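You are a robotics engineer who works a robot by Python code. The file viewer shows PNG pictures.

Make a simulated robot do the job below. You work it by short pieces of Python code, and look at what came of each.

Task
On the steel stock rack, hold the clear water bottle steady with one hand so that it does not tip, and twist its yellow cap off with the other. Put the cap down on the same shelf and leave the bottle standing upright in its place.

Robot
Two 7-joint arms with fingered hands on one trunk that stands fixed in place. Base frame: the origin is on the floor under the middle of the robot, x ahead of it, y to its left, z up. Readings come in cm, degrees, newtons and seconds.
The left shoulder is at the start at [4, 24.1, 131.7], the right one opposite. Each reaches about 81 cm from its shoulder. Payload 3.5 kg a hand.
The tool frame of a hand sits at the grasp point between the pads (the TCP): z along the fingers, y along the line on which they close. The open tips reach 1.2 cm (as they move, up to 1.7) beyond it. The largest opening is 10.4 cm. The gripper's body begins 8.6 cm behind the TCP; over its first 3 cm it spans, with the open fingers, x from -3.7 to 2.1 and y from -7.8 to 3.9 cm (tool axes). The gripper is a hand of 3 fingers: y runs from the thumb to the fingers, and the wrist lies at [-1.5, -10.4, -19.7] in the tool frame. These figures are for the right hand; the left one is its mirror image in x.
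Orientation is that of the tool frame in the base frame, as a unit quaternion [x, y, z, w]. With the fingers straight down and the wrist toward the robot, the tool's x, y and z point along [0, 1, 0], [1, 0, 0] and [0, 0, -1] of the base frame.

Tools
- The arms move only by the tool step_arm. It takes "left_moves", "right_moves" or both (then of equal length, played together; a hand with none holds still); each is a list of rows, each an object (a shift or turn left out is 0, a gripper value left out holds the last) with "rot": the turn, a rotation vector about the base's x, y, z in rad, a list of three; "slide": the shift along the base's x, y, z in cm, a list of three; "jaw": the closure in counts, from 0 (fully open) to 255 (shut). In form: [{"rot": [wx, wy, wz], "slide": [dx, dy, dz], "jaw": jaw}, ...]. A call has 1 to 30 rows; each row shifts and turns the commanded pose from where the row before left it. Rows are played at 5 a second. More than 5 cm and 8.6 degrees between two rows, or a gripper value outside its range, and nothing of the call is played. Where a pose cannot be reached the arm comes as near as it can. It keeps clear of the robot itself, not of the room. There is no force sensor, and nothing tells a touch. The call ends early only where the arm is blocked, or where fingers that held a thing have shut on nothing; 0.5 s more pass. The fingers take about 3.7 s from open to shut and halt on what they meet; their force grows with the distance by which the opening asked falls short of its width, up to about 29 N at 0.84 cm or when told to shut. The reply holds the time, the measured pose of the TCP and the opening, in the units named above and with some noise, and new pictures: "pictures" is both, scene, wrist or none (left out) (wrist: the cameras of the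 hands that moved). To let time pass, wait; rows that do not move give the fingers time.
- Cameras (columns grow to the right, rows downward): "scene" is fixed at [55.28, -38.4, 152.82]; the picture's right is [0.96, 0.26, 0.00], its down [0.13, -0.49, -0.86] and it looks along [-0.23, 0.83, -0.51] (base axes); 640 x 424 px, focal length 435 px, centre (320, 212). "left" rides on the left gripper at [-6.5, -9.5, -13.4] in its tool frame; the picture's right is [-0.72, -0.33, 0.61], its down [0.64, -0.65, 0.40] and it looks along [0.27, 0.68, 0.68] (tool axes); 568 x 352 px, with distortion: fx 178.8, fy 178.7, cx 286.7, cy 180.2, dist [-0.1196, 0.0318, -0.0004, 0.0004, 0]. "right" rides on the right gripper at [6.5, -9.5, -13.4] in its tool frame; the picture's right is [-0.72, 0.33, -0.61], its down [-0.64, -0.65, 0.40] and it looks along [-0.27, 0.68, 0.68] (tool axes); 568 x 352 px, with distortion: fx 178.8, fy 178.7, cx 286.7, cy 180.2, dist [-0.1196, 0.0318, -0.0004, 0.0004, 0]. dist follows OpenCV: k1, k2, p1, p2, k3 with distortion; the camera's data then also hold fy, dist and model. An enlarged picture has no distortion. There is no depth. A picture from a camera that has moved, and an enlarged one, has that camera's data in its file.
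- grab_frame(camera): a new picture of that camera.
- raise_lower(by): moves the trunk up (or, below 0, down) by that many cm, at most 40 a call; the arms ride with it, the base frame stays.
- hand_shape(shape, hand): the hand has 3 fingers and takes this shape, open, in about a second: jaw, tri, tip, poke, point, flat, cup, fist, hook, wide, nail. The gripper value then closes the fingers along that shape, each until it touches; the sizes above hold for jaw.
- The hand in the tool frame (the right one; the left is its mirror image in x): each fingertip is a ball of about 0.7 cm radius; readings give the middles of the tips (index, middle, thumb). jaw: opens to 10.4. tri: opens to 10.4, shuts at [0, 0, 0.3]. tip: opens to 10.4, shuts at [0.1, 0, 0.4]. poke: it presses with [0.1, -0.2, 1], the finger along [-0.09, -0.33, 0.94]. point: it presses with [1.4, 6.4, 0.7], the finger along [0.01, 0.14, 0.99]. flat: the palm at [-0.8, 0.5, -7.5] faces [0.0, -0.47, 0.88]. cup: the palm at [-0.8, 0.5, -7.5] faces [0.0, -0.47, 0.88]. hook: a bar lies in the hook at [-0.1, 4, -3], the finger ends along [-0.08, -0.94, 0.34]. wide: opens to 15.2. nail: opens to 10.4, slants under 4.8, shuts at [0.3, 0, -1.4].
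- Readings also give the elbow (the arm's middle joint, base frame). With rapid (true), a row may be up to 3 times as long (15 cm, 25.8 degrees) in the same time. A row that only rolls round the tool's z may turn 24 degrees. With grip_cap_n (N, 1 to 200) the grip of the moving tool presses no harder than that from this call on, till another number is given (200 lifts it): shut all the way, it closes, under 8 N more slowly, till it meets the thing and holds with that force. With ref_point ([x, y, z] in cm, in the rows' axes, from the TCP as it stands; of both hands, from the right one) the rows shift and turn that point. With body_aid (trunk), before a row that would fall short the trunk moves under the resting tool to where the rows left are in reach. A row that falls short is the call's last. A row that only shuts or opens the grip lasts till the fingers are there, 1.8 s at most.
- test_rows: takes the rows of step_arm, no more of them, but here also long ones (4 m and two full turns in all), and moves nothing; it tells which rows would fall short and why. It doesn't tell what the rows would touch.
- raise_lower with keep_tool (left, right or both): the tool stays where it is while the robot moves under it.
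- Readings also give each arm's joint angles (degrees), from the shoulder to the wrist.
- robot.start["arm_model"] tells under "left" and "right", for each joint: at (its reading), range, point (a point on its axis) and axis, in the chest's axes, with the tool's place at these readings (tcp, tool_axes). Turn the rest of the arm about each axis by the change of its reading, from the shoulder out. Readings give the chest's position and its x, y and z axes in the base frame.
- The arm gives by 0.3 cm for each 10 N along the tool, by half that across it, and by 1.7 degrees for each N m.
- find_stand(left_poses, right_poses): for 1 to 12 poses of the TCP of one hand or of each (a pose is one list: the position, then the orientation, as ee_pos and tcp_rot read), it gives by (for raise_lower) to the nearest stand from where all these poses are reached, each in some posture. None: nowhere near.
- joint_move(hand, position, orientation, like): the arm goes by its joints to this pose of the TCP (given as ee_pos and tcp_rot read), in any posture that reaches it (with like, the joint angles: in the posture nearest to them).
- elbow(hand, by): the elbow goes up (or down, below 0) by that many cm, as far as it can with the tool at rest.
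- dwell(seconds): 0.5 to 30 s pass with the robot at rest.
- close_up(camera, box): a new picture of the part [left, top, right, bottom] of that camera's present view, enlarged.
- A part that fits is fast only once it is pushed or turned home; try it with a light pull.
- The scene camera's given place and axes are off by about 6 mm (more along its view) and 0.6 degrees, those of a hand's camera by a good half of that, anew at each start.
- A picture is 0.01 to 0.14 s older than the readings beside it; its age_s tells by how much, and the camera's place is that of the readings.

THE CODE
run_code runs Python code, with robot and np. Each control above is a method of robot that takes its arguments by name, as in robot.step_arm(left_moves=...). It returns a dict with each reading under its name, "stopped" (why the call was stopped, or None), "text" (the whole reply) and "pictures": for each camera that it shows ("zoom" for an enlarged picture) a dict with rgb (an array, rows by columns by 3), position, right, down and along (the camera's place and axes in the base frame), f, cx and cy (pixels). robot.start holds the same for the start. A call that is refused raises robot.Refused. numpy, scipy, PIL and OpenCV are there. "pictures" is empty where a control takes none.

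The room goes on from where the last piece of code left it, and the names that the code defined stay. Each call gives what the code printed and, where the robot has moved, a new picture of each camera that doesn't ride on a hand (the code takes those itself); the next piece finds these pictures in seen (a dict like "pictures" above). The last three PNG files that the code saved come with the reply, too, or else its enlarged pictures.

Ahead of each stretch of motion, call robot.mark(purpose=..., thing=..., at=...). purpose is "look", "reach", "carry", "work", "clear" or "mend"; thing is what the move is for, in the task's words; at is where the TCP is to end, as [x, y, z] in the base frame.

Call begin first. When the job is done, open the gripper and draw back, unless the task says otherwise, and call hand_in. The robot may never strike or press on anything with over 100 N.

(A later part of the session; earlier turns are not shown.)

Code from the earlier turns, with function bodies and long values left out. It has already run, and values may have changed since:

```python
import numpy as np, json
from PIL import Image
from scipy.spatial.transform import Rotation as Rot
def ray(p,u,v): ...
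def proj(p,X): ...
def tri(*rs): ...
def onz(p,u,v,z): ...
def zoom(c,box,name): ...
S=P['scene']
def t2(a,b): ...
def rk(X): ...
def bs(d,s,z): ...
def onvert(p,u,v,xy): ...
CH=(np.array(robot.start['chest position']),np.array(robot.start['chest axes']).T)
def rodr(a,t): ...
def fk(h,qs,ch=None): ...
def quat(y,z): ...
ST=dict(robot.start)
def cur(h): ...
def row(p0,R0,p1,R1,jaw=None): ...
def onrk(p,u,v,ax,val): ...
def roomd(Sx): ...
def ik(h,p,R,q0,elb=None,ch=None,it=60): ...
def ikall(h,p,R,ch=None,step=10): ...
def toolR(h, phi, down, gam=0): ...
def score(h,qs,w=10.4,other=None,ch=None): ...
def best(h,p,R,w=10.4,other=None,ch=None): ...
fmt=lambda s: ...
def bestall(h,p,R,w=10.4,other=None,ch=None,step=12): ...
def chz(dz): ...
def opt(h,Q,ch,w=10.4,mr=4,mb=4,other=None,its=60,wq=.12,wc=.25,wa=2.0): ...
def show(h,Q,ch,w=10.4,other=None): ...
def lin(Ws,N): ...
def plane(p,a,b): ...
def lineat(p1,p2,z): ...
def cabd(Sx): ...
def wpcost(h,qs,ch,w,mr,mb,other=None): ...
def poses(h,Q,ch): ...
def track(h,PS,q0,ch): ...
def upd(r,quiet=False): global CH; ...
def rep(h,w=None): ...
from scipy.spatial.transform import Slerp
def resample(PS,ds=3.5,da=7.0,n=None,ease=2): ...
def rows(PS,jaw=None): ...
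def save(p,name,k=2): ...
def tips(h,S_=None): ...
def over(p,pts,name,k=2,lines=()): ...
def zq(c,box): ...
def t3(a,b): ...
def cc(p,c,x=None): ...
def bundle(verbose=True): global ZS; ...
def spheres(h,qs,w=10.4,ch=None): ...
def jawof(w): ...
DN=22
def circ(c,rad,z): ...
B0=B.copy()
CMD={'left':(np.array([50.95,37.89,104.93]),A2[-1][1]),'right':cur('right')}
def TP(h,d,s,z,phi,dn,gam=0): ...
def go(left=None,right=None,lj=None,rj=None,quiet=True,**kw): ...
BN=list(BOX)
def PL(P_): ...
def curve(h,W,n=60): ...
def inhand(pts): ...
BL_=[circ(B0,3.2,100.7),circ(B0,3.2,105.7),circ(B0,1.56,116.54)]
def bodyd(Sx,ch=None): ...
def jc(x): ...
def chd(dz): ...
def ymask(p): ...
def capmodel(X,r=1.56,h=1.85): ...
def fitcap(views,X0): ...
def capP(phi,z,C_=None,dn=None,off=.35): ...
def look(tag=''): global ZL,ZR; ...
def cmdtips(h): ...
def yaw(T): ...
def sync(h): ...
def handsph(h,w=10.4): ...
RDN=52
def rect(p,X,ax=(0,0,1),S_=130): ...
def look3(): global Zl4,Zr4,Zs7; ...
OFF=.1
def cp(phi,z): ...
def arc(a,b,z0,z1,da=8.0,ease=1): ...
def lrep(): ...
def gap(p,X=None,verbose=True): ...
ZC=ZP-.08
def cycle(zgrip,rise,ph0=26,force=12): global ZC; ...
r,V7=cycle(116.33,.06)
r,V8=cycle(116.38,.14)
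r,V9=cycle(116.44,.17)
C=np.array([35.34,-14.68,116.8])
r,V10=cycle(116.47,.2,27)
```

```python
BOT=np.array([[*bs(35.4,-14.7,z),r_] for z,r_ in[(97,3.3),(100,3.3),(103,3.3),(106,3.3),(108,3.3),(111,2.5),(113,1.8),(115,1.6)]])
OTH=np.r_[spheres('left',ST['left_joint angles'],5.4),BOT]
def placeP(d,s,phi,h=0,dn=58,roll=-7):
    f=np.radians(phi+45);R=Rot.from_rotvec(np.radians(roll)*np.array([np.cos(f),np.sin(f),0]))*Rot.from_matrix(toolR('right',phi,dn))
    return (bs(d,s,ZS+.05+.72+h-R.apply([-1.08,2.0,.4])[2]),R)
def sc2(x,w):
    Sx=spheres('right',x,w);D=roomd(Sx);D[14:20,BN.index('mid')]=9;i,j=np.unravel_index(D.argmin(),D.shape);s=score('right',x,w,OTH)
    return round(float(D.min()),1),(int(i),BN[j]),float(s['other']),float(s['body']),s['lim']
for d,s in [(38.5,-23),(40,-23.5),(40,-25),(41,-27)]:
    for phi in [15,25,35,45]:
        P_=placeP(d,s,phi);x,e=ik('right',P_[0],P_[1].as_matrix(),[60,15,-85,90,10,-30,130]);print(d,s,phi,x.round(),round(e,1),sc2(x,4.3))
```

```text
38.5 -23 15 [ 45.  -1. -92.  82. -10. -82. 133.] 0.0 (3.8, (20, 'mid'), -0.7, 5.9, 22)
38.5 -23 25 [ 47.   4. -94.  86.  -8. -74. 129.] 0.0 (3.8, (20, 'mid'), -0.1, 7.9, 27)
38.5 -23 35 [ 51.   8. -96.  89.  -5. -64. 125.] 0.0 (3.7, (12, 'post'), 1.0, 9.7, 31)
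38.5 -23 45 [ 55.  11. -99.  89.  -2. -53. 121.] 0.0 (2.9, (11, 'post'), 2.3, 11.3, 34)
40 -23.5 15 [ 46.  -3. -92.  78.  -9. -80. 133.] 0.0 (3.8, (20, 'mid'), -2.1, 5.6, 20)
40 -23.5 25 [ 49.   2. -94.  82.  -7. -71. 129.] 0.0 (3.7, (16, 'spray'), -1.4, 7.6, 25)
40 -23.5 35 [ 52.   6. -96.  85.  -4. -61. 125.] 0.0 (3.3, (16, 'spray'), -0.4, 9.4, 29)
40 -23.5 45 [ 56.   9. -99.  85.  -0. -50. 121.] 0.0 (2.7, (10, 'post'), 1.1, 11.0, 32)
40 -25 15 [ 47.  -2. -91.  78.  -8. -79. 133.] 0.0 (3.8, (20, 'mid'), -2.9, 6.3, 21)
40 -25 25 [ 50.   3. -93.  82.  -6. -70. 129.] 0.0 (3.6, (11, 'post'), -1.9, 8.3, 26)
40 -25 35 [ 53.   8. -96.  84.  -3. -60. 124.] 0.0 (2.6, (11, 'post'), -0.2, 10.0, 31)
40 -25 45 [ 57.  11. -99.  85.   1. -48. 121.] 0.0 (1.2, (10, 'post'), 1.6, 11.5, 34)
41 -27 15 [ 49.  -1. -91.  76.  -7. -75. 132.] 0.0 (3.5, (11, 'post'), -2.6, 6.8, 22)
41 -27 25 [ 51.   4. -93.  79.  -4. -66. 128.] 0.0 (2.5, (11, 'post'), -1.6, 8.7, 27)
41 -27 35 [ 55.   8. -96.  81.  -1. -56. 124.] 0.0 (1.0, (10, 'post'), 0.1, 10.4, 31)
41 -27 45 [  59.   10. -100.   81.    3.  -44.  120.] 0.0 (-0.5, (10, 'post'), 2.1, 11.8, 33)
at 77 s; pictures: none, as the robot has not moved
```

```python
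def smooth(PS,it=3):
    for _ in range(it):
        o=[PS[0]]
        for a,b in zip(PS,PS[1:]):
            s=Slerp([0,1],Rot.concatenate([a[1],b[1]]));o+=[(a[0]*.75+b[0]*.25,s(.25)),(a[0]*.25+b[0]*.75,s(.75))]
        PS=o+[PS[-1]]
    return PS
PD=(38,-22.5,48)
UP=resample([CMD['right'],cp(85,ZC+1.0),cp(82,ZC+1.8)],ds=.7,da=3,ease=1)
A=resample(smooth([UP[-1],capP(66,ZC+1.9,(36.2,-18),RDN,OFF),capP(50,ZC+1,(37.8,-22.3),RDN,OFF),placeP(*PD,12,54,-2),placeP(*PD,4),placeP(*PD,1.2)]),ds=3,da=6,ease=2)
for x in track('right',UP+A[1:]+[placeP(*PD)],ST['right_joint angles'],CH):print(x.round(),rk(fk('right',x)[0]),sc2(x,2.6))
t=robot.test_rows(right_moves=rows(UP+A[1:]+[placeP(*PD)]))['text'];print(t)
robot.mark(purpose='carry',thing='yellow cap',at=[float(v) for v in placeP(*PD)[0]])
r=go(right=UP,rj=255);lrep()
over(cc(zq('left',[300,25,490,165]),'left'),[],'left');over(cc(zq('right',[235,160,365,250]),'right'),[],'right')
```

```text
[ 87.  17. -97. 105.  69. -33.  71.] [ 35.34 -14.74 116.75] (2.3, (9, 'beam'), -0.2, 14.8, 39)
[ 87.  17. -97. 105.  70. -34.  71.] [ 35.33 -14.74 117.05] (2.0, (9, 'beam'), -0.0, 14.9, 39)
[ 88.  17. -97. 106.  71. -34.  70.] [ 35.33 -14.74 117.65] (1.5, (9, 'beam'), 0.3, 14.9, 38)
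[ 88.  17. -96. 107.  67. -36.  75.] [ 35.33 -14.74 118.25] (1.2, (9, 'beam'), 0.7, 14.7, 37)
[ 88.  17. -95. 108.  66. -37.  78.] [ 35.33 -14.74 118.55] (1.1, (9, 'beam'), 0.9, 14.5, 36)
[ 88.  18. -95. 109.  63. -38.  81.] [ 35.43 -15.14 118.56] (1.3, (9, 'beam'), 1.1, 14.5, 35)
[ 87.  18. -94. 110.  58. -40.  87.] [ 35.64 -15.94 118.58] (1.6, (9, 'beam'), 1.5, 14.7, 34)
[ 86.  19. -93. 112.  52. -45.  94.] [ 35.96 -17.16 118.6 ] (1.9, (9, 'beam'), 1.6, 15.0, 32)
[ 85.  20. -92. 113.  47. -49. 101.] [ 36.37 -18.5  118.49] (2.3, (9, 'beam'), 2.0, 15.5, 31)
[ 83.  20. -91. 113.  42. -53. 106.] [ 36.88 -19.97 118.25] (2.3, (22, 'beam'), 2.8, 15.9, 31)
[ 82.  19. -91. 113.  38. -57. 111.] [ 37.45 -21.49 117.31] (1.5, (22, 'beam'), 3.5, 15.8, 31)
[ 78.  19. -93. 111.  31. -59. 115.] [ 37.82 -22.33 114.63] (1.9, (10, 'post'), 3.9, 15.6, 33)
[ 75.  18. -94. 110.  26. -58. 116.] [ 37.91 -22.44 111.75] (2.0, (10, 'post'), 3.2, 15.4, 34)
[ 72.  17. -96. 107.  21. -57. 117.] [ 37.96 -22.48 108.86] (2.2, (11, 'post'), 2.4, 15.1, 37)
[ 69.  16. -98. 104.  15. -57. 119.] [ 37.99 -22.5  105.97] (2.4, (11, 'post'), 2.4, 14.5, 39)
[  65.   15. -100.  101.   10.  -56.  120.] [ 38.   -22.5  103.08] (2.7, (11, 'post'), 2.4, 13.8, 38)
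[  62.   13. -102.   97.    5.  -54.  121.] [ 38.   -22.5  100.19] (2.9, (11, 'post'), 2.4, 13.0, 36)
[  60.   13. -102.   94.    2.  -53.  122.] [ 38.   -22.5   98.27] (3.0, (11, 'post'), 2.5, 12.5, 36)
[  59.   12. -103.   92.    0.  -52.  122.] [ 38.  -22.5  97.3] (3.0, (11, 'post'), 2.4, 12.2, 35)
[  58.   12. -103.   90.   -1.  -50.  123.] [ 38.  -22.5  96.1] (3.0, (11, 'post'), 2.6, 11.9, 35)
every row is in reach
right fingertips at the last pose, as now bent (base frame): [[44.7, 11.8, 96.3], [44.9, 10.4, 95.4], [40.8, 11.0, 95.6]]
right err [0.11 0.05 0.02] [-0.04 -0.01 -0.02] tips [[0.57, 2.02, 0.28], [-1.07, 2.02, 0.38], [0.02, -2.02, 0.35]]
right rack [ 35.45 -14.79 118.57] q [ 88.3  16.9 -94.9 107.4  65.8 -36.9  77.3] w 2.56 elbow [  1.94 -44.21 135.64] {'room': 0.9, 'what': (9, 'beam'), 'arm': 2.7, 'body': 14.6, 'other': 99.0, 'lim': 37.0}
L [ 35.67 -14.82 104.06] [[-0.6, 3.21, 0.43], [1.02, 3.23, 0.42], [-0.03, -3.56, 0.32]] [ 0.2  -0.16 -0.01] 77.8
at 78 s; pictures: scene, left.png, right.png
```

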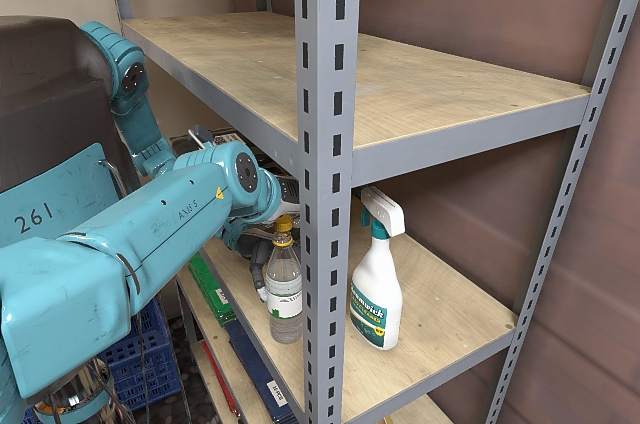

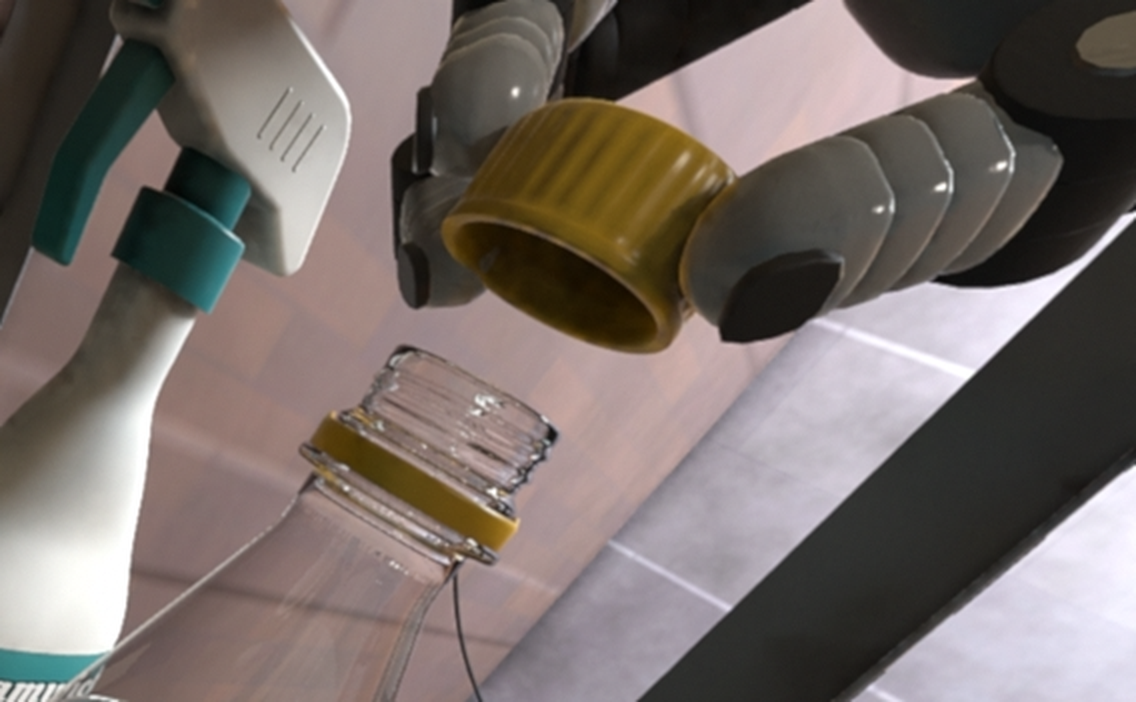

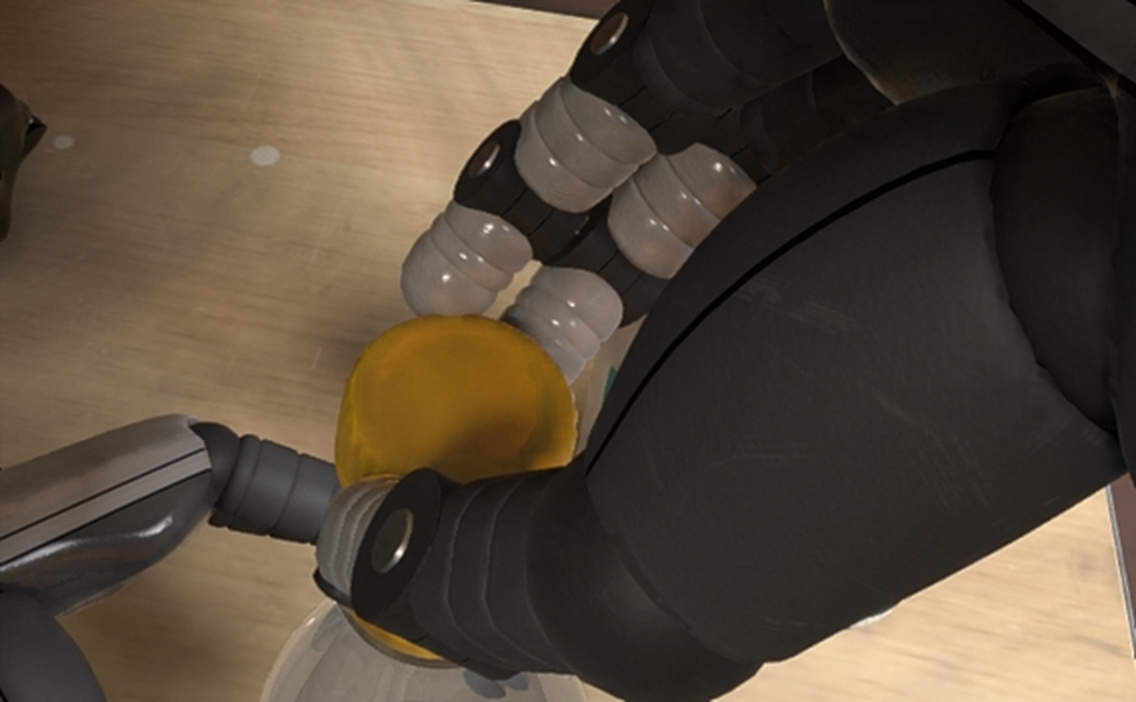

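```python
robot.mark(purpose='carry',thing='yellow cap',at=[float(v) for v in placeP(*PD)[0]])
r=go(right=A,rj=255);lrep()
X=cur('right')[0];Lp=cc(robot.grab_frame(camera='left')['pictures']['left'],'left');u,v=proj(Lp,X)[0]
Zl8=cc(zq('left',[u-70,v-50,u+70,v+50]),'left');over(Zl8,tips('right'),'left')
Zr8=cc(zq('right',[235,160,365,250]),'right');over(Zr8,tips('right'),'right')
over(cc(robot.grab_frame(camera='right')['pictures']['right'],'right'),[],'rfull')
```

```text
right err [ 0.1  -0.17 -0.14] [ 0.17  0.04 -0.17] tips [[0.72, 2.0, 0.36], [-1.07, 2.02, 0.38], [0.13, -1.96, 0.32]]
right rack [ 37.95 -22.69  97.16] q [  58.3   12.4 -101.9   92.     0.1  -51.4  121.7] w 2.46 elbow [  0.08 -39.41 120.71] {'room': 1.1, 'what': (17, 'mid'), 'arm': 7.6, 'body': 12.2, 'other': 99.0, 'lim': 35.0}
L [ 35.62 -14.84 104.04] [[-0.6, 3.21, 0.43], [0.99, 3.3, 0.43], [-0.03, -3.56, 0.32]] [ 0.12 -0.3  -0.03] 80.9
at 81 s; pictures: scene, left.png, right.png, rfull.png
```

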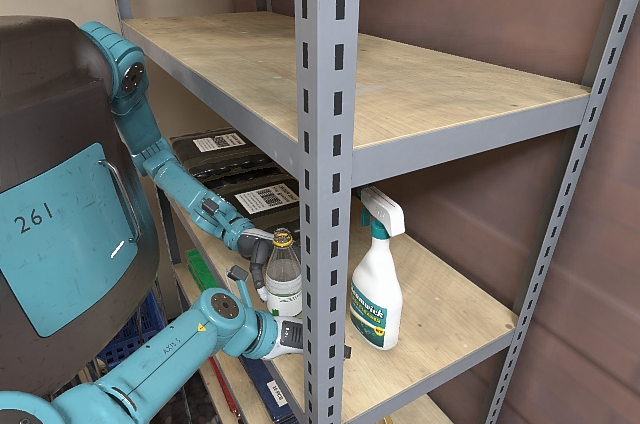

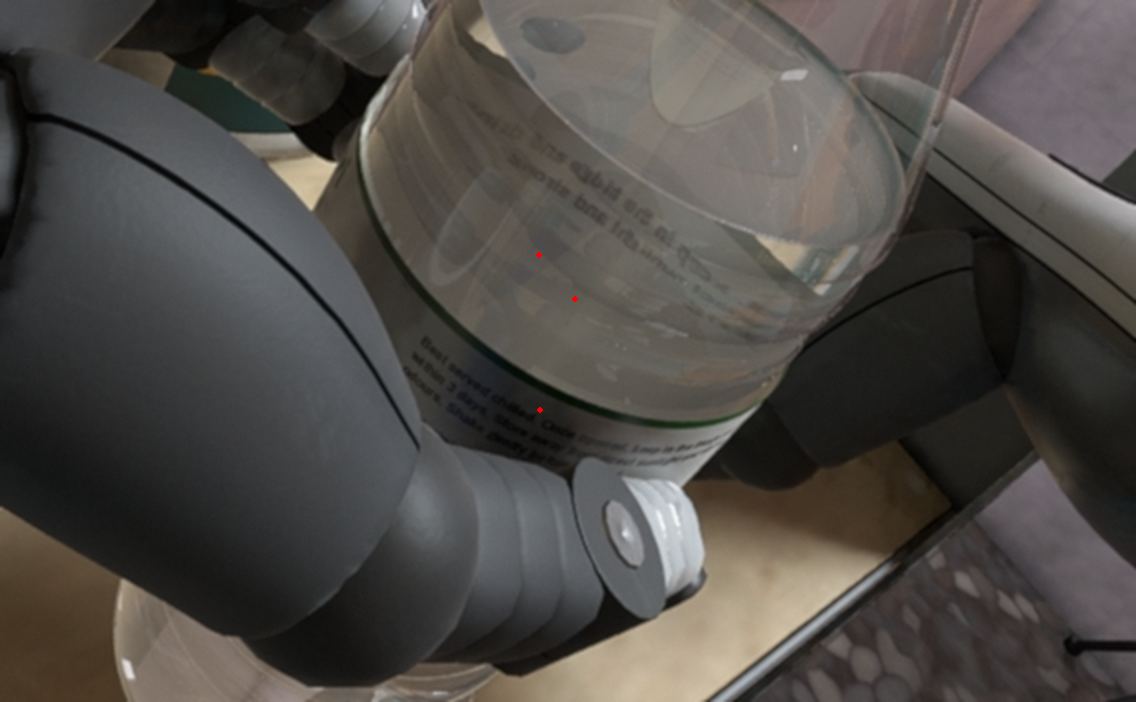

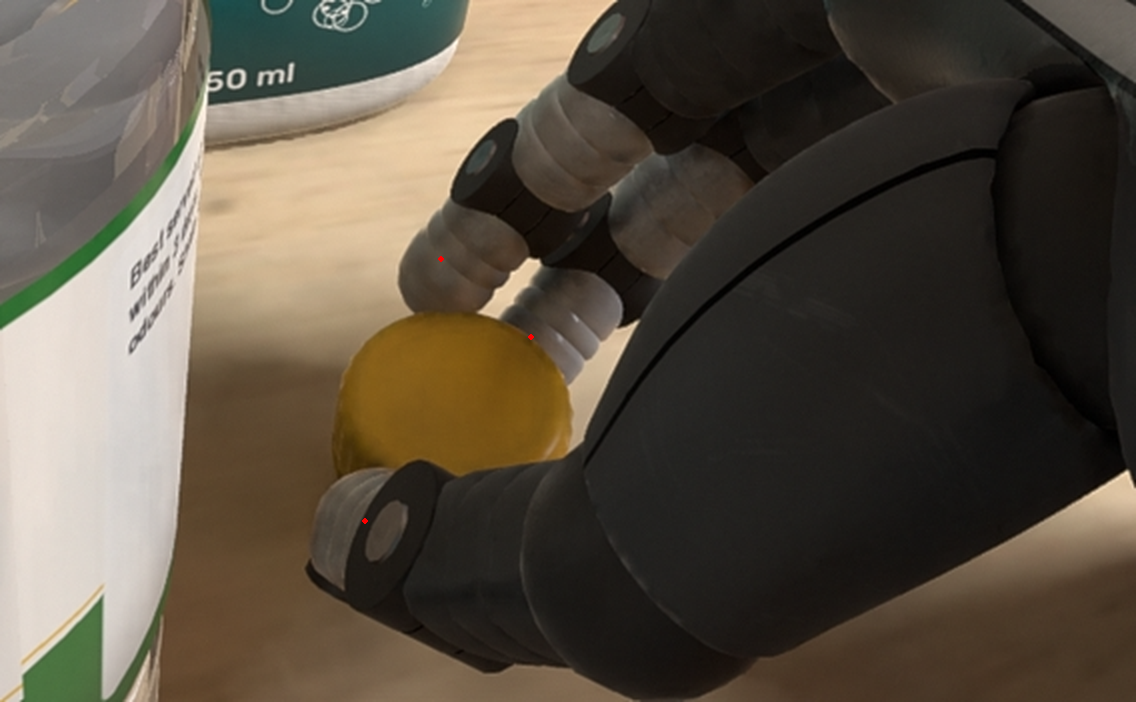

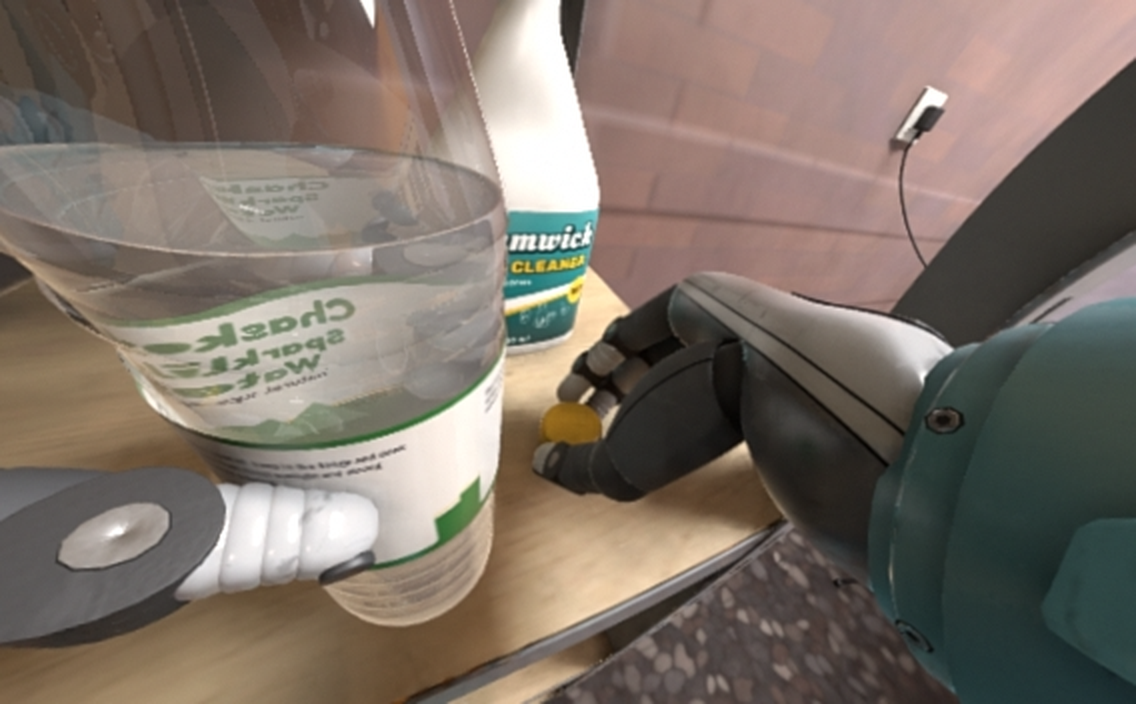

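```python
D=[CMD['right'],placeP(*PD,.6),placeP(*PD,.2),placeP(*PD,0)]
robot.mark(purpose='carry',thing='yellow cap',at=[float(v) for v in D[-1][0]])
r=go(right=D,rj=255,grip_cap_n=6)
Zr8=cc(zq('right',[235,160,365,250]),'right');over(Zr8,tips('right'),'right0')
robot.mark(purpose='clear',thing='yellow cap',at=[float(v) for v in D[-1][0]])
r=go(right=[CMD['right']]*2,rj=jawof(4.6))
Zr9=cc(zq('right',[235,160,365,250]),'right');over(Zr9,tips('right'),'right')
```

```text
right err [-0.02 -0.    0.19] [ 0.41 -0.03 -0.18] tips [[0.72, 2.0, 0.36], [-1.07, 2.02, 0.38], [0.1, -2.06, 0.23]]
right rack [ 37.99 -22.49  96.29] q [  57.    11.9 -101.7   90.3   -1.3  -50.4  122. ] w 2.73 elbow [  0.09 -38.64 120.04] {'room': 0.3, 'what': (17, 'mid'), 'arm': 7.6, 'body': 11.9, 'other': 99.0, 'lim': 35.0}
right err [0.13 0.09 0.33] [ 0.58  0.31 -0.16] tips [[0.53, 2.99, 0.4], [-1.07, 3.13, 0.3], [0.22, -3.22, 0.36]]
right rack [ 38.16 -22.53  96.43] q [  57.1   11.9 -101.6   90.2   -0.8  -50.2  121.9] w 4.82 elbow [ -0.13 -38.61 120.42] {'room': 0.4, 'what': (18, 'mid'), 'arm': 7.5, 'body': 11.9, 'other': 99.0, 'lim': 35.0}
at 84 s; pictures: scene, right0.png, right.png
```

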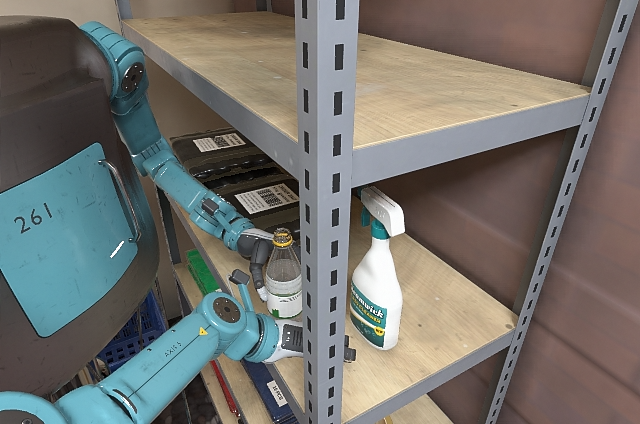

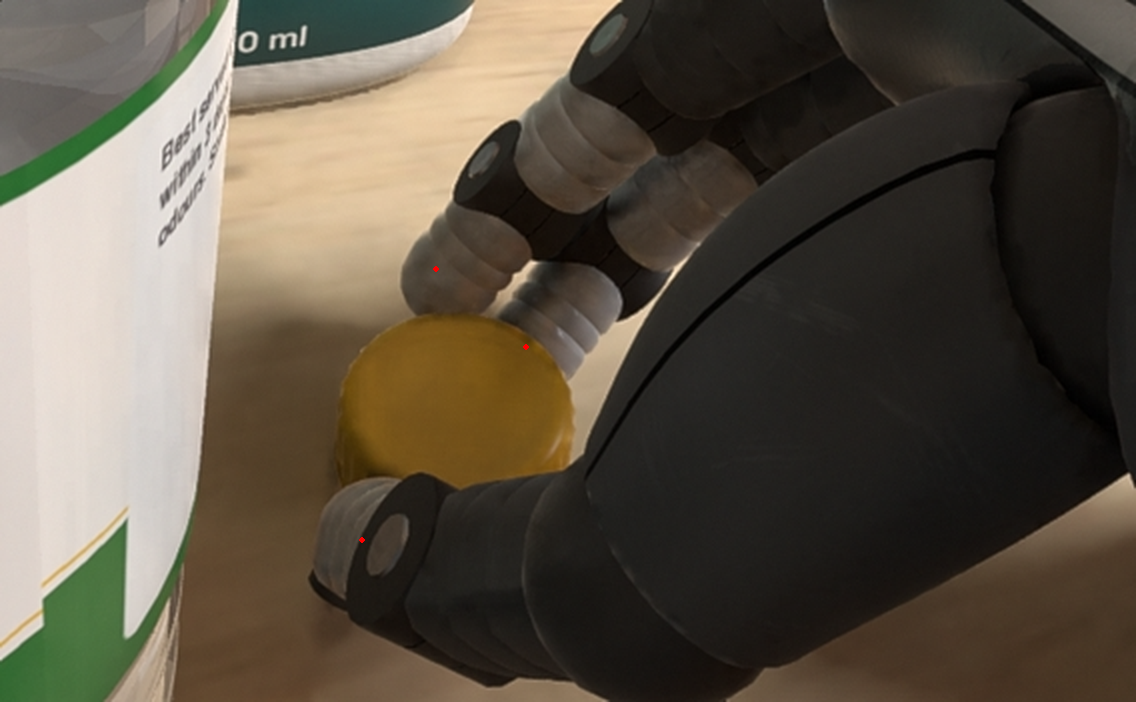

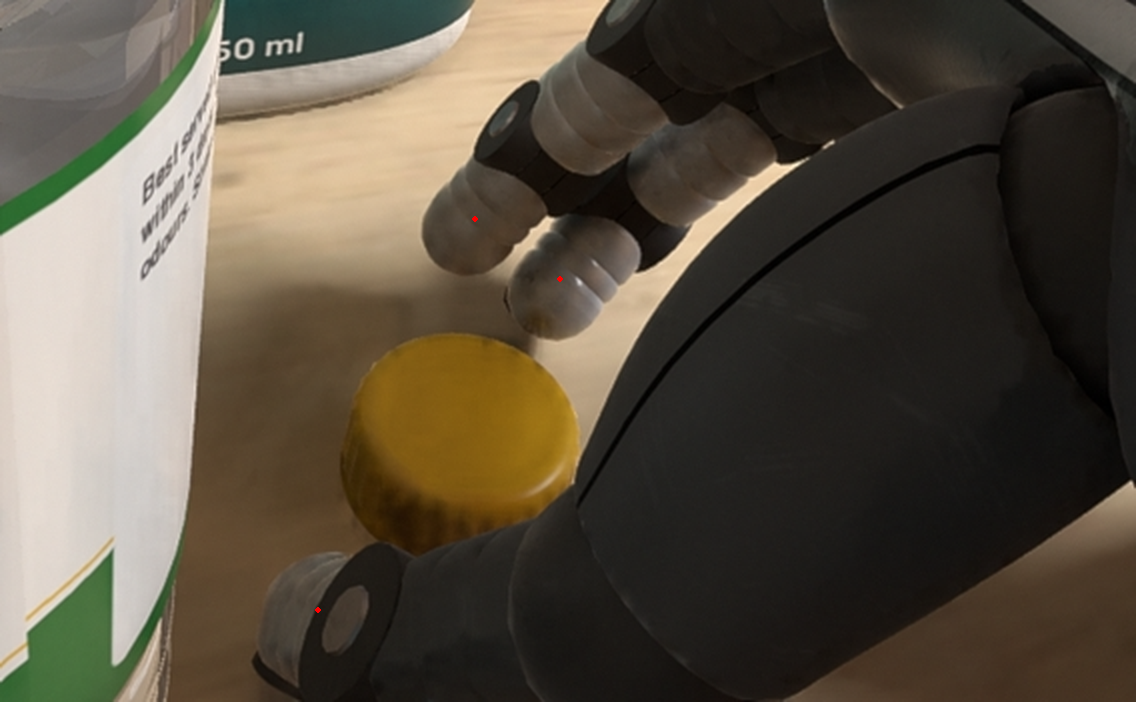

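```python
WB=[(35.58,-14.7,103.8,-106,DN),(35.8,-14.4,105.1,-106,DN),(41.5,-11.2,105.6,-100,DN),(49,-10.4,105.7,-87,DN),(59,-12.2,105.7,-70,DN),(67.5,-16.85,105.3,-56,DN),(67.85,-17.08,104.0,-56,DN)]
CB=resample(curve('left',WB),ds=2.0,da=5,ease=4);n=len(CB)-1;print(n)
RO=resample(smooth([CMD['right'],placeP(*PD,2.5),placeP(37,-22.3,48,5),placeP(30,-21,48,6.5,54,-3),placeP(22,-22,48,7.5,50,0)]),ds=2.2,da=5,ease=3);print(len(RO))
RO=RO+[RO[-1]]*(len(CB)-len(RO))
QLb=track('left',CB,ST['left_joint angles'],CH);QRb=track('right',RO,ST['right_joint angles'],CH)
for i,(a,b) in enumerate(zip(QLb,QRb)):
    bot=BOT.copy();bot[:,:3]+=CB[i][0]-CB[0][0];OTH=np.r_[spheres('left',a,5.4),bot];s=score('left',a,5.4)
    print(i,a.round()[:4],'%.1f %s %.1f'%(s['room'],s['what'],s['body']),'bottle %.1f'%roomd(bot)[:,[BN.index('spray'),BN.index('sprayh')]].min(),'| R',rk(RO[i][0]),sc2(b,4.8))
print(robot.test_rows(left_moves=rows(CB),right_moves=rows(RO))['text'])
```

```text
23
14
0 [-26.  36. -19. 126.] 3.8 (9, 'p1') 8.8 bottle 7.8 | R [ 38.  -22.5  96.1] (3.0, (11, 'post'), 1.8, 11.8, 35)
1 [-26.  36. -19. 127.] 4.1 (9, 'p1') 8.8 bottle 7.8 | R [ 38.   -22.5   96.61] (3.0, (11, 'post'), 1.8, 12.0, 35)
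2 [-26.  38. -19. 128.] 4.5 (0, 'beam') 9.0 bottle 7.7 | R [ 37.99 -22.5   97.62] (3.0, (11, 'post'), 1.9, 12.3, 36)
3 [-27.  39. -17. 129.] 4.4 (9, 'p1') 9.7 bottle 7.1 | R [ 37.75 -22.45  99.12] (3.0, (11, 'post'), 2.5, 12.7, 36)
4 [-29.  39. -15. 129.] 4.1 (9, 'p1') 10.6 bottle 6.3 | R [ 36.68 -22.24 100.75] (3.0, (12, 'post'), 3.9, 12.7, 38)
5 [-30.  40. -12. 128.] 3.9 (9, 'p1') 11.8 bottle 5.4 | R [ 34.86 -21.9  101.57] (2.5, (12, 'post'), 6.2, 11.4, 38)
6 [-30.  40.  -9. 128.] 3.9 (9, 'p1') 12.9 bottle 4.5 | R [ 32.93 -21.55 102.08] (2.5, (12, 'post'), 9.0, 10.1, 33)
7 [-29.  40.  -8. 127.] 4.0 (9, 'p1') 13.8 bottle 3.7 | R [ 30.97 -21.33 102.51] (2.4, (13, 'post'), 11.2, 8.9, 28)
8 [-28.  38.  -6. 126.] 4.0 (9, 'p1') 14.5 bottle 3.0 | R [ 28.98 -21.29 102.89] (2.8, (14, 'post'), 14.0, 7.7, 24)
9 [-27.  37.  -5. 125.] 4.0 (9, 'p1') 15.1 bottle 2.8 | R [ 26.98 -21.39 103.22] (2.8, (14, 'post'), 17.2, 6.7, 20)
10 [-25.  35.  -5. 123.] 4.1 (9, 'p1') 15.1 bottle 2.9 | R [ 24.99 -21.63 103.51] (3.5, (14, 'post'), 20.3, 5.8, 16)
11 [-22.  34.  -5. 122.] 4.2 (9, 'p1') 14.6 bottle 2.8 | R [ 23.49 -21.81 103.73] (4.4, (14, 'post'), 23.1, 5.4, 14)
12 [-19.  32.  -5. 120.] 4.4 (9, 'p1') 14.0 bottle 2.9 | R [ 22.5  -21.94 103.87] (5.2, (14, 'post'), 25.6, 5.1, 12)
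13 [-16.  30.  -5. 118.] 4.3 (18, 'spray') 13.4 bottle 3.3 | R [ 22.   -22.   103.94] (5.5, (14, 'post'), 27.6, 5.0, 11)
14 [-12.  28.  -5. 115.] 3.9 (18, 'spray') 12.7 bottle 3.9 | R [ 22.   -22.   103.94] (5.5, (14, 'post'), 27.9, 5.0, 11)
15 [ -9.  26.  -5. 112.] 3.3 (5, 'p1') 12.0 bottle 4.9 | R [ 22.   -22.   103.94] (5.5, (14, 'post'), 27.3, 5.0, 11)
16 [ -5.  24.  -5. 109.] 2.7 (5, 'p1') 11.1 bottle 6.0 | R [ 22.   -22.   103.94] (5.5, (14, 'post'), 26.7, 5.0, 11)
17 [ -1.  21.  -5. 106.] 2.2 (5, 'p1') 10.2 bottle 7.3 | R [ 22.   -22.   103.94] (5.5, (14, 'post'), 26.1, 5.0, 11)
18 [  3.  19.  -5. 102.] 1.8 (5, 'p1') 9.2 bottle 8.6 | R [ 22.   -22.   103.94] (5.5, (14, 'post'), 25.5, 5.0, 11)
19 [ 7. 16. -5. 97.] 1.5 (5, 'p1') 8.3 bottle 10.1 | R [ 22.   -22.   103.94] (5.5, (14, 'post'), 25.0, 5.0, 11)
20 [10. 14. -5. 93.] 1.5 (5, 'p1') 7.8 bottle 11.3 | R [ 22.   -22.   103.94] (5.5, (14, 'post'), 24.7, 5.0, 11)
21 [12. 13. -5. 90.] 1.5 (5, 'p1') 7.5 bottle 12.2 | R [ 22.   -22.   103.94] (5.5, (14, 'post'), 24.7, 5.0, 11)
22 [13. 13. -4. 88.] 1.2 (5, 'p1') 7.4 bottle 12.3 | R [ 22.   -22.   103.94] (5.5, (14, 'post'), 24.6, 5.0, 11)
23 [13. 12. -4. 87.] 1.1 (5, 'p1') 7.3 bottle 12.4 | R [ 22.   -22.   103.94] (5.5, (14, 'post'), 24.6, 5.0, 11)
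every row is in reach
left fingertips at the last pose, as now bent (base frame): [[61.3, 38.9, 104.4], [60.7, 39.2, 102.9], [59.7, 32.3, 103.9]]
right fingertips at the last pose, as now bent (base frame): [[34.1, 0.9, 104.0], [34.3, -0.5, 103.0], [27.8, 0.2, 103.8]]
at 84 s; pictures: scene
```

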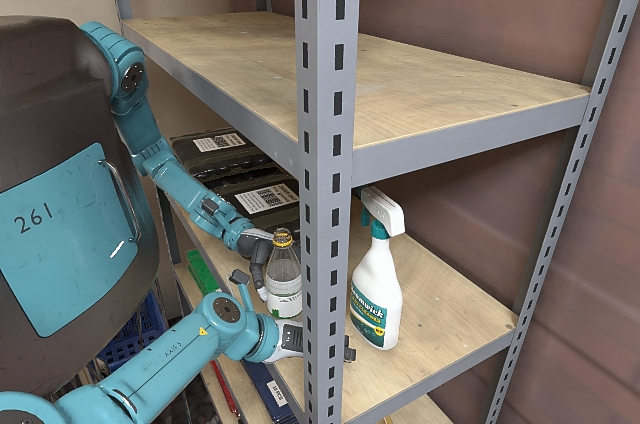

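```python
robot.mark(purpose='carry',thing='clear water bottle',at=[float(v) for v in CB[-1][0]])
r=go(left=CB,right=RO,lj=255,rj=jawof(4.6),grip_cap_n=20)
Zg2=cc(zq('scene',[350,175,530,300]),'scene');over(Zg2,[],'scene',lines=BL_)
Zf2=cc(zq('left',[200,60,500,300]),'left');over(Zf2,[],'left',lines=BL_)
Zr10=cc(zq('right',[165,125,425,295]),'right');over(Zr10,[],'right')
```

```text
left err [ 0.04 -0.03  0.13] [ 0.27  0.18 -0.05] tips [[-0.6, 3.21, 0.43], [1.12, 3.17, 0.45], [-0.11, -3.67, 0.4]]
left rack [ 67.85 -17.13 104.13] q [ 13.1  12.5  -4.6  86.8 -38.5 -40.1 130.8] w 5.01 elbow [ 29.63  13.35 109.39] {'room': 1.2, 'what': (5, 'p1'), 'arm': 1.2, 'body': 7.4, 'other': 99.0, 'lim': 36.0}
right err [-0.02  0.22  0.19] [-0.21 -0.03 -0.33] tips [[0.53, 2.99, 0.4], [-1.07, 3.13, 0.3], [0.07, -3.15, 0.25]]
right rack [ 22.14 -21.83 104.13] q [  57.1   40.7 -103.   132.8   -2.8  -58.6  126. ] w 4.69 elbow [-13.19 -45.52 123.23] {'room': 5.4, 'what': (14, 'post'), 'arm': 21.1, 'body': 4.9, 'other': 99.0, 'lim': 11.0}
at 89 s; pictures: scene, scene.png, left.png, right.png
```

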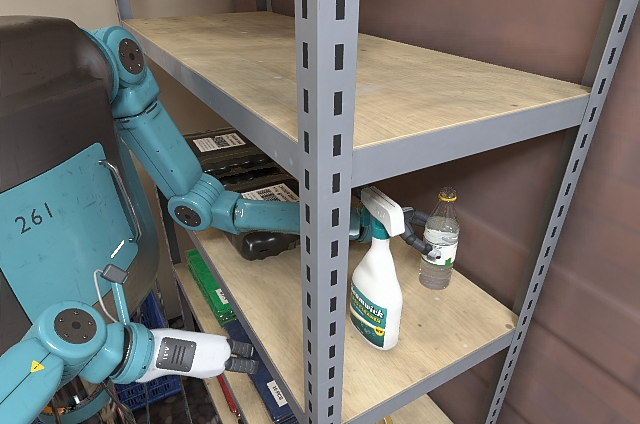

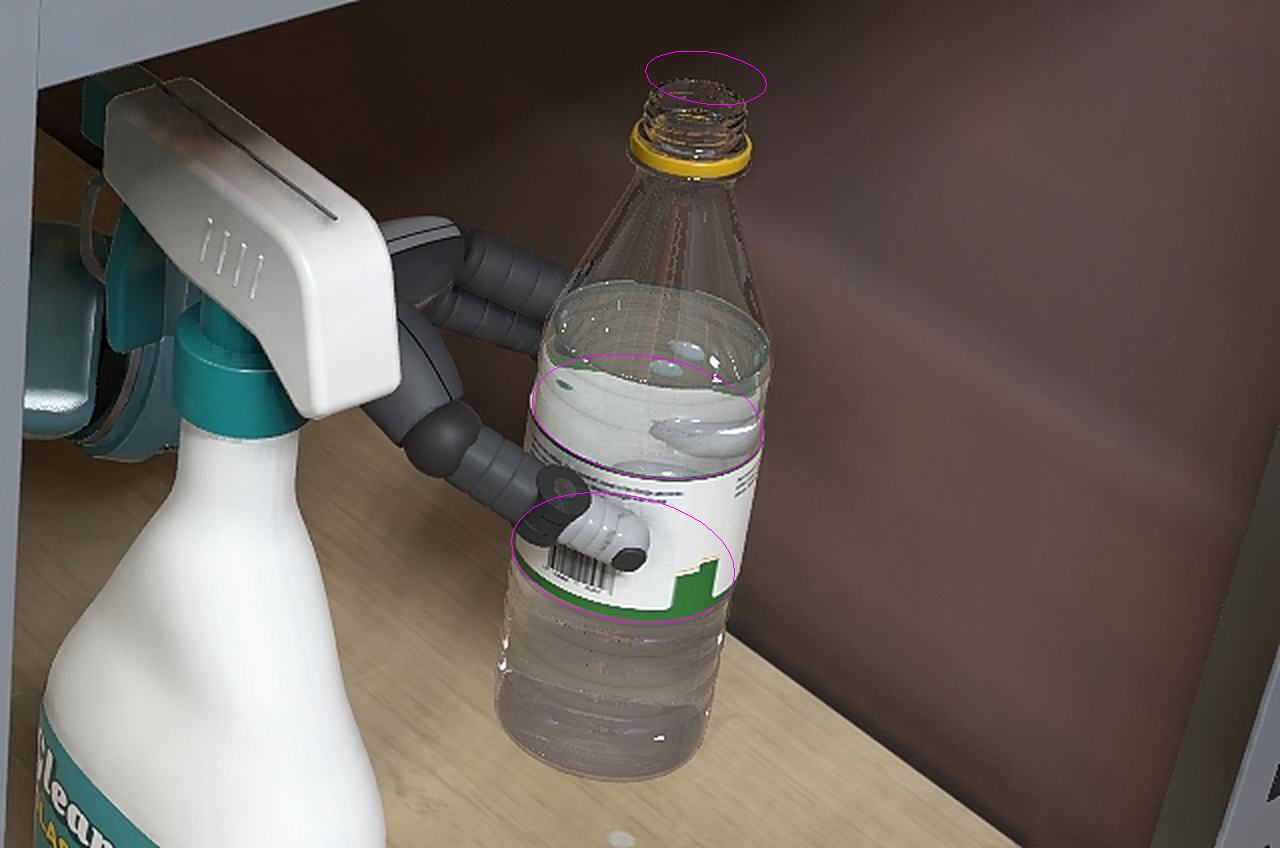

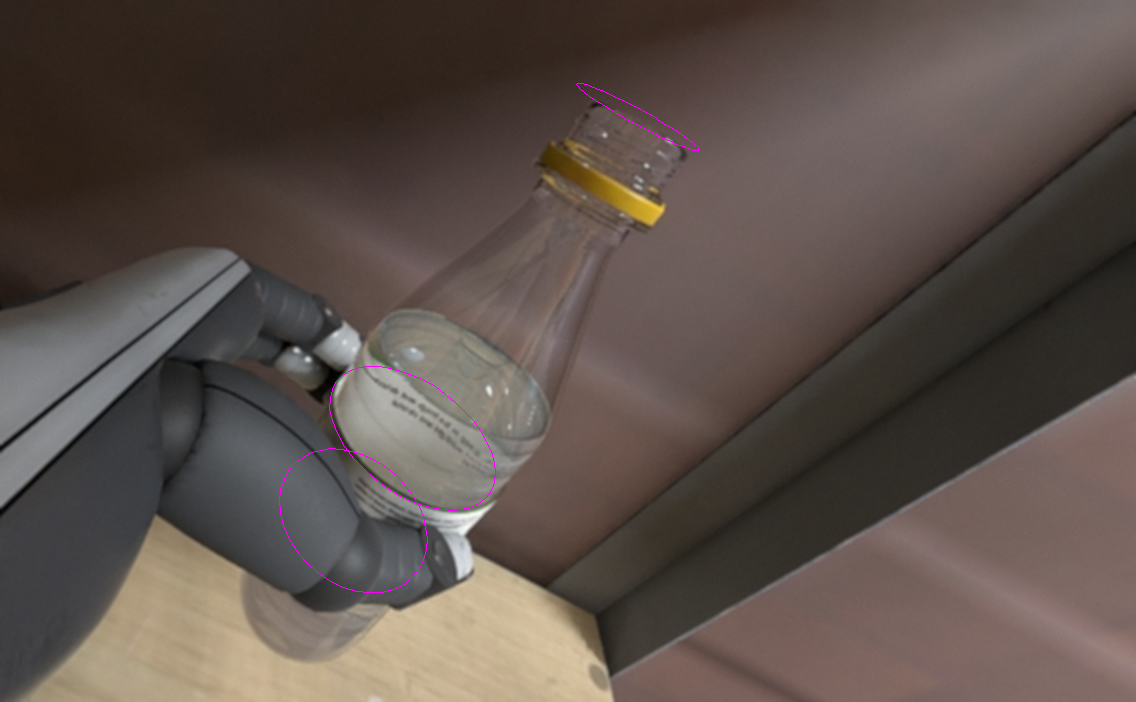

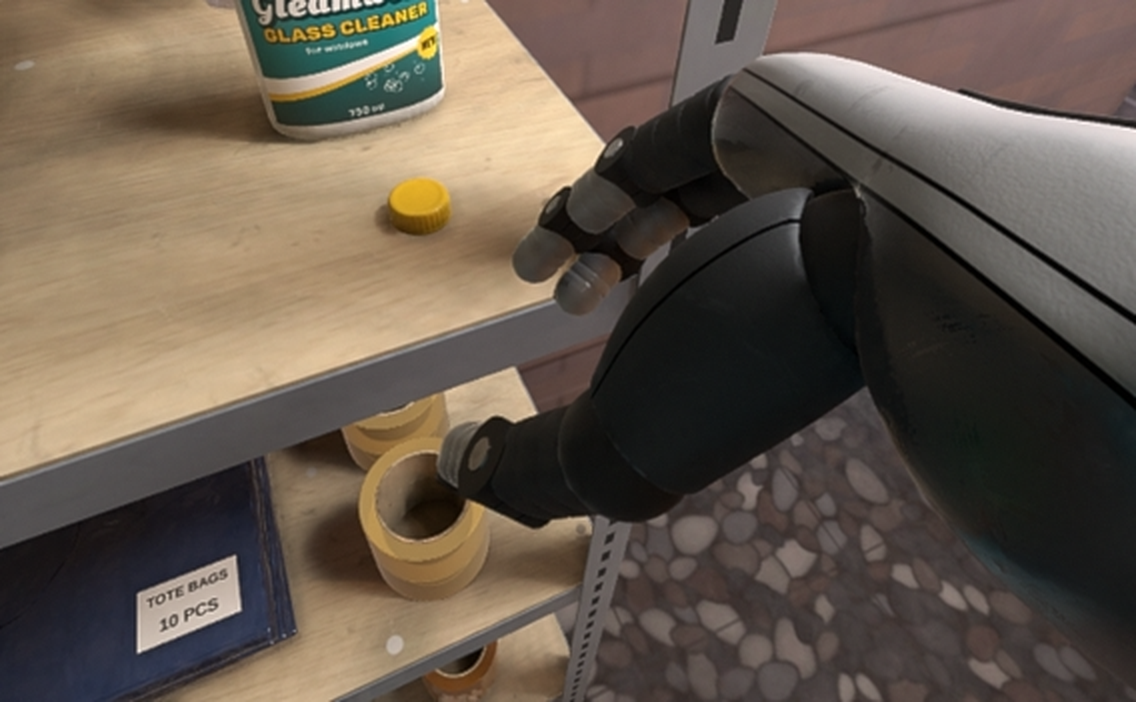

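```python
WO=[(67.85,-17.08,104.0,-56,DN),(62.8,-9.4,105,-59,DN),(52,-7.5,106.5,-82,DN),(38,-11,107.5,-108,DN)]
LO=resample(curve('left',WO),ds=2.8,da=6,ease=2)
Qo=track('left',LO,ST['left_joint angles'],CH);RS=spheres('right',ST['right_joint angles'],4.7)
bot=BOT.copy();bot[:,:2]=B0[:2]
sc=[score('left',a,8.8,np.r_[RS,bot]) for a in Qo];print([(float(s['room']),float(s['body']),float(s['other']),s['lim']) for s in sc])
t=robot.test_rows(left_moves=rows(LO))['text'];print(t)
if t.startswith('every') and min(s['room'] for s in sc)>.5:
    robot.mark(purpose='clear',thing='clear water bottle',at=[float(v) for v in LO[-1][0]])
    r=go(left=[CMD['left']]+LO,lj=jawof(8.8))
    Zg3=cc(zq('scene',[350,175,530,300]),'scene');over(Zg3,[],'scene',lines=BL_)
    Sf=robot.grab_frame(camera='scene')['pictures']['scene']
    Image.fromarray(np.hstack([S['rgb'],Sf['rgb']])).save('cmp.png')
    over(cc(zq('right',[165,125,425,295]),'right'),[],'right')
```

```text
[(1.1, 7.4, 0.6, 35), (1.0, 7.6, 0.9, 36), (1.0, 8.0, 1.1, 38), (1.3, 8.8, 2.8, 40), (1.9, 9.6, 5.3, 39), (3.1, 10.3, 6.4, 33), (4.1, 11.8, 7.3, 28), (4.2, 13.4, 8.3, 25), (4.1, 14.7, 9.5, 22), (4.3, 15.8, 11.1, 20), (4.5, 16.5, 12.9, 17), (4.5, 15.7, 14.5, 16), (4.2, 14.7, 16.3, 14), (3.8, 13.5, 16.7, 13), (3.5, 12.4, 15.5, 12), (3.3, 11.9, 14.9, 12)]
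every row is in reach
left fingertips at the last pose, as now bent (base frame): [[37.8, 20.0, 107.9], [37.5, 20.6, 106.3], [31.5, 17.1, 107.4]]
left err [-0.06  0.03 -0.36] [ 0.55 -0.27  0.2 ] tips [[-0.62, 5.11, 0.39], [1.1, 5.03, 0.4], [0.07, -5.12, 0.27]]
left rack [ 37.98 -10.94 107.14] q [-32.7  47.  -10.2 132.  -16.9 -16.  125. ] w 8.92 elbow [ 27.87  36.76 119.04] {'room': 3.6, 'what': (1, 'beam'), 'arm': 3.6, 'body': 11.8, 'other': 99.0, 'lim': 12.0}
at 93 s; pictures: scene, scene.png, cmp.png, right.png
```

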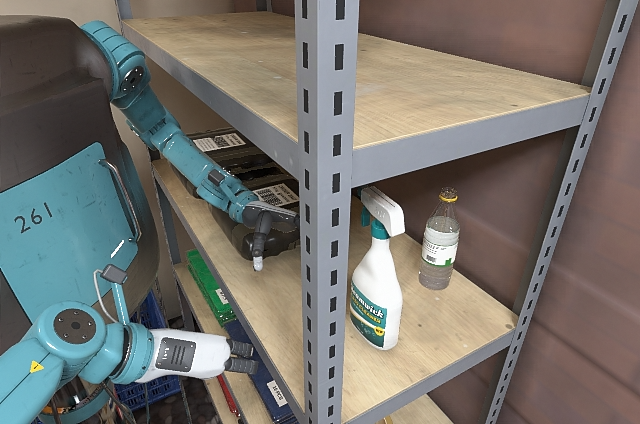

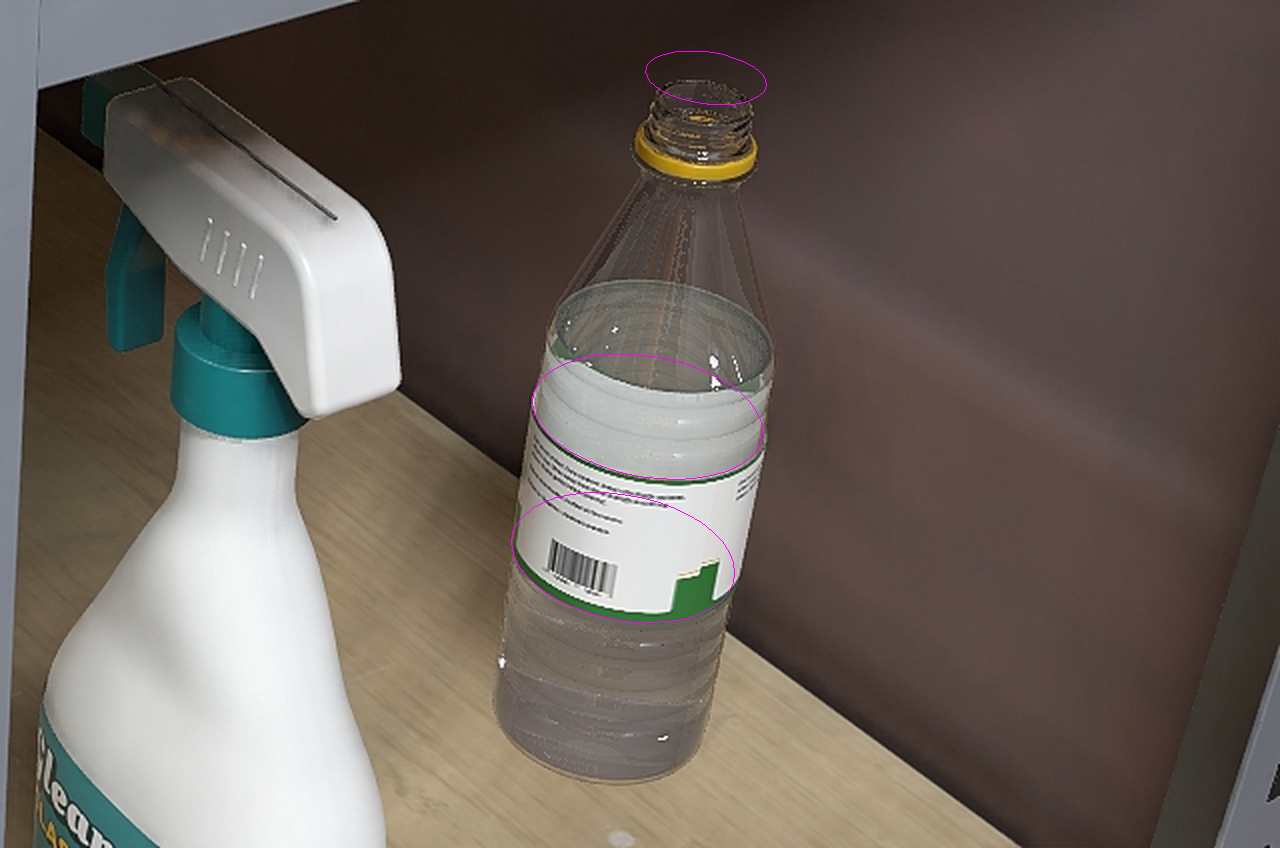

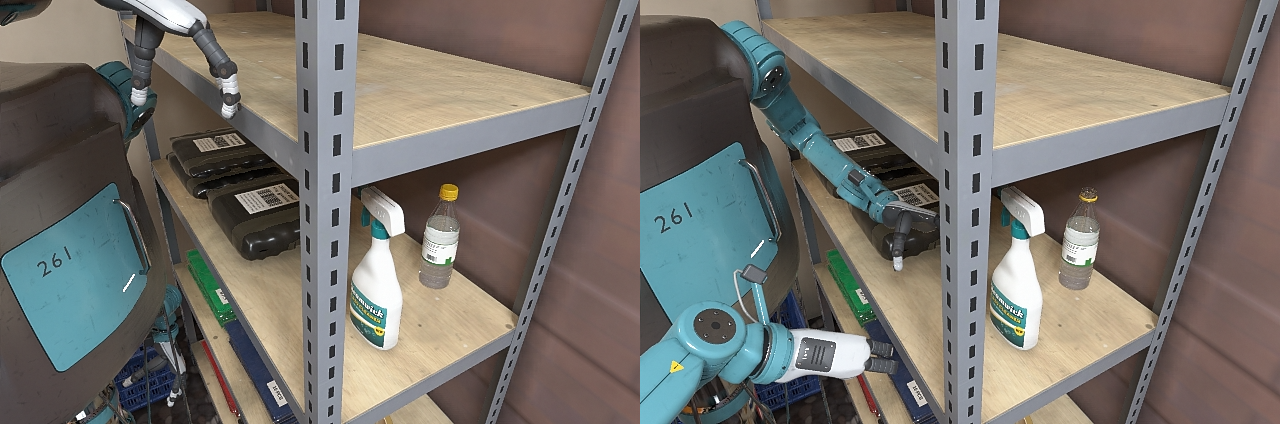

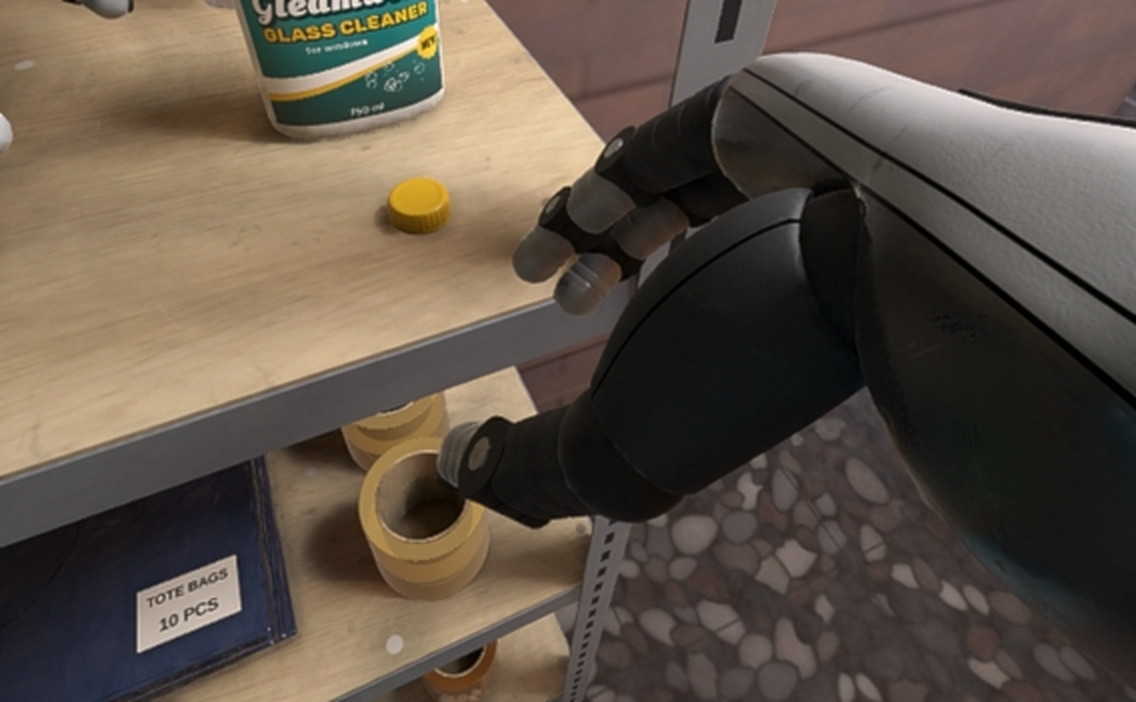

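Request:
hand_in()

```text
Handed in.
```

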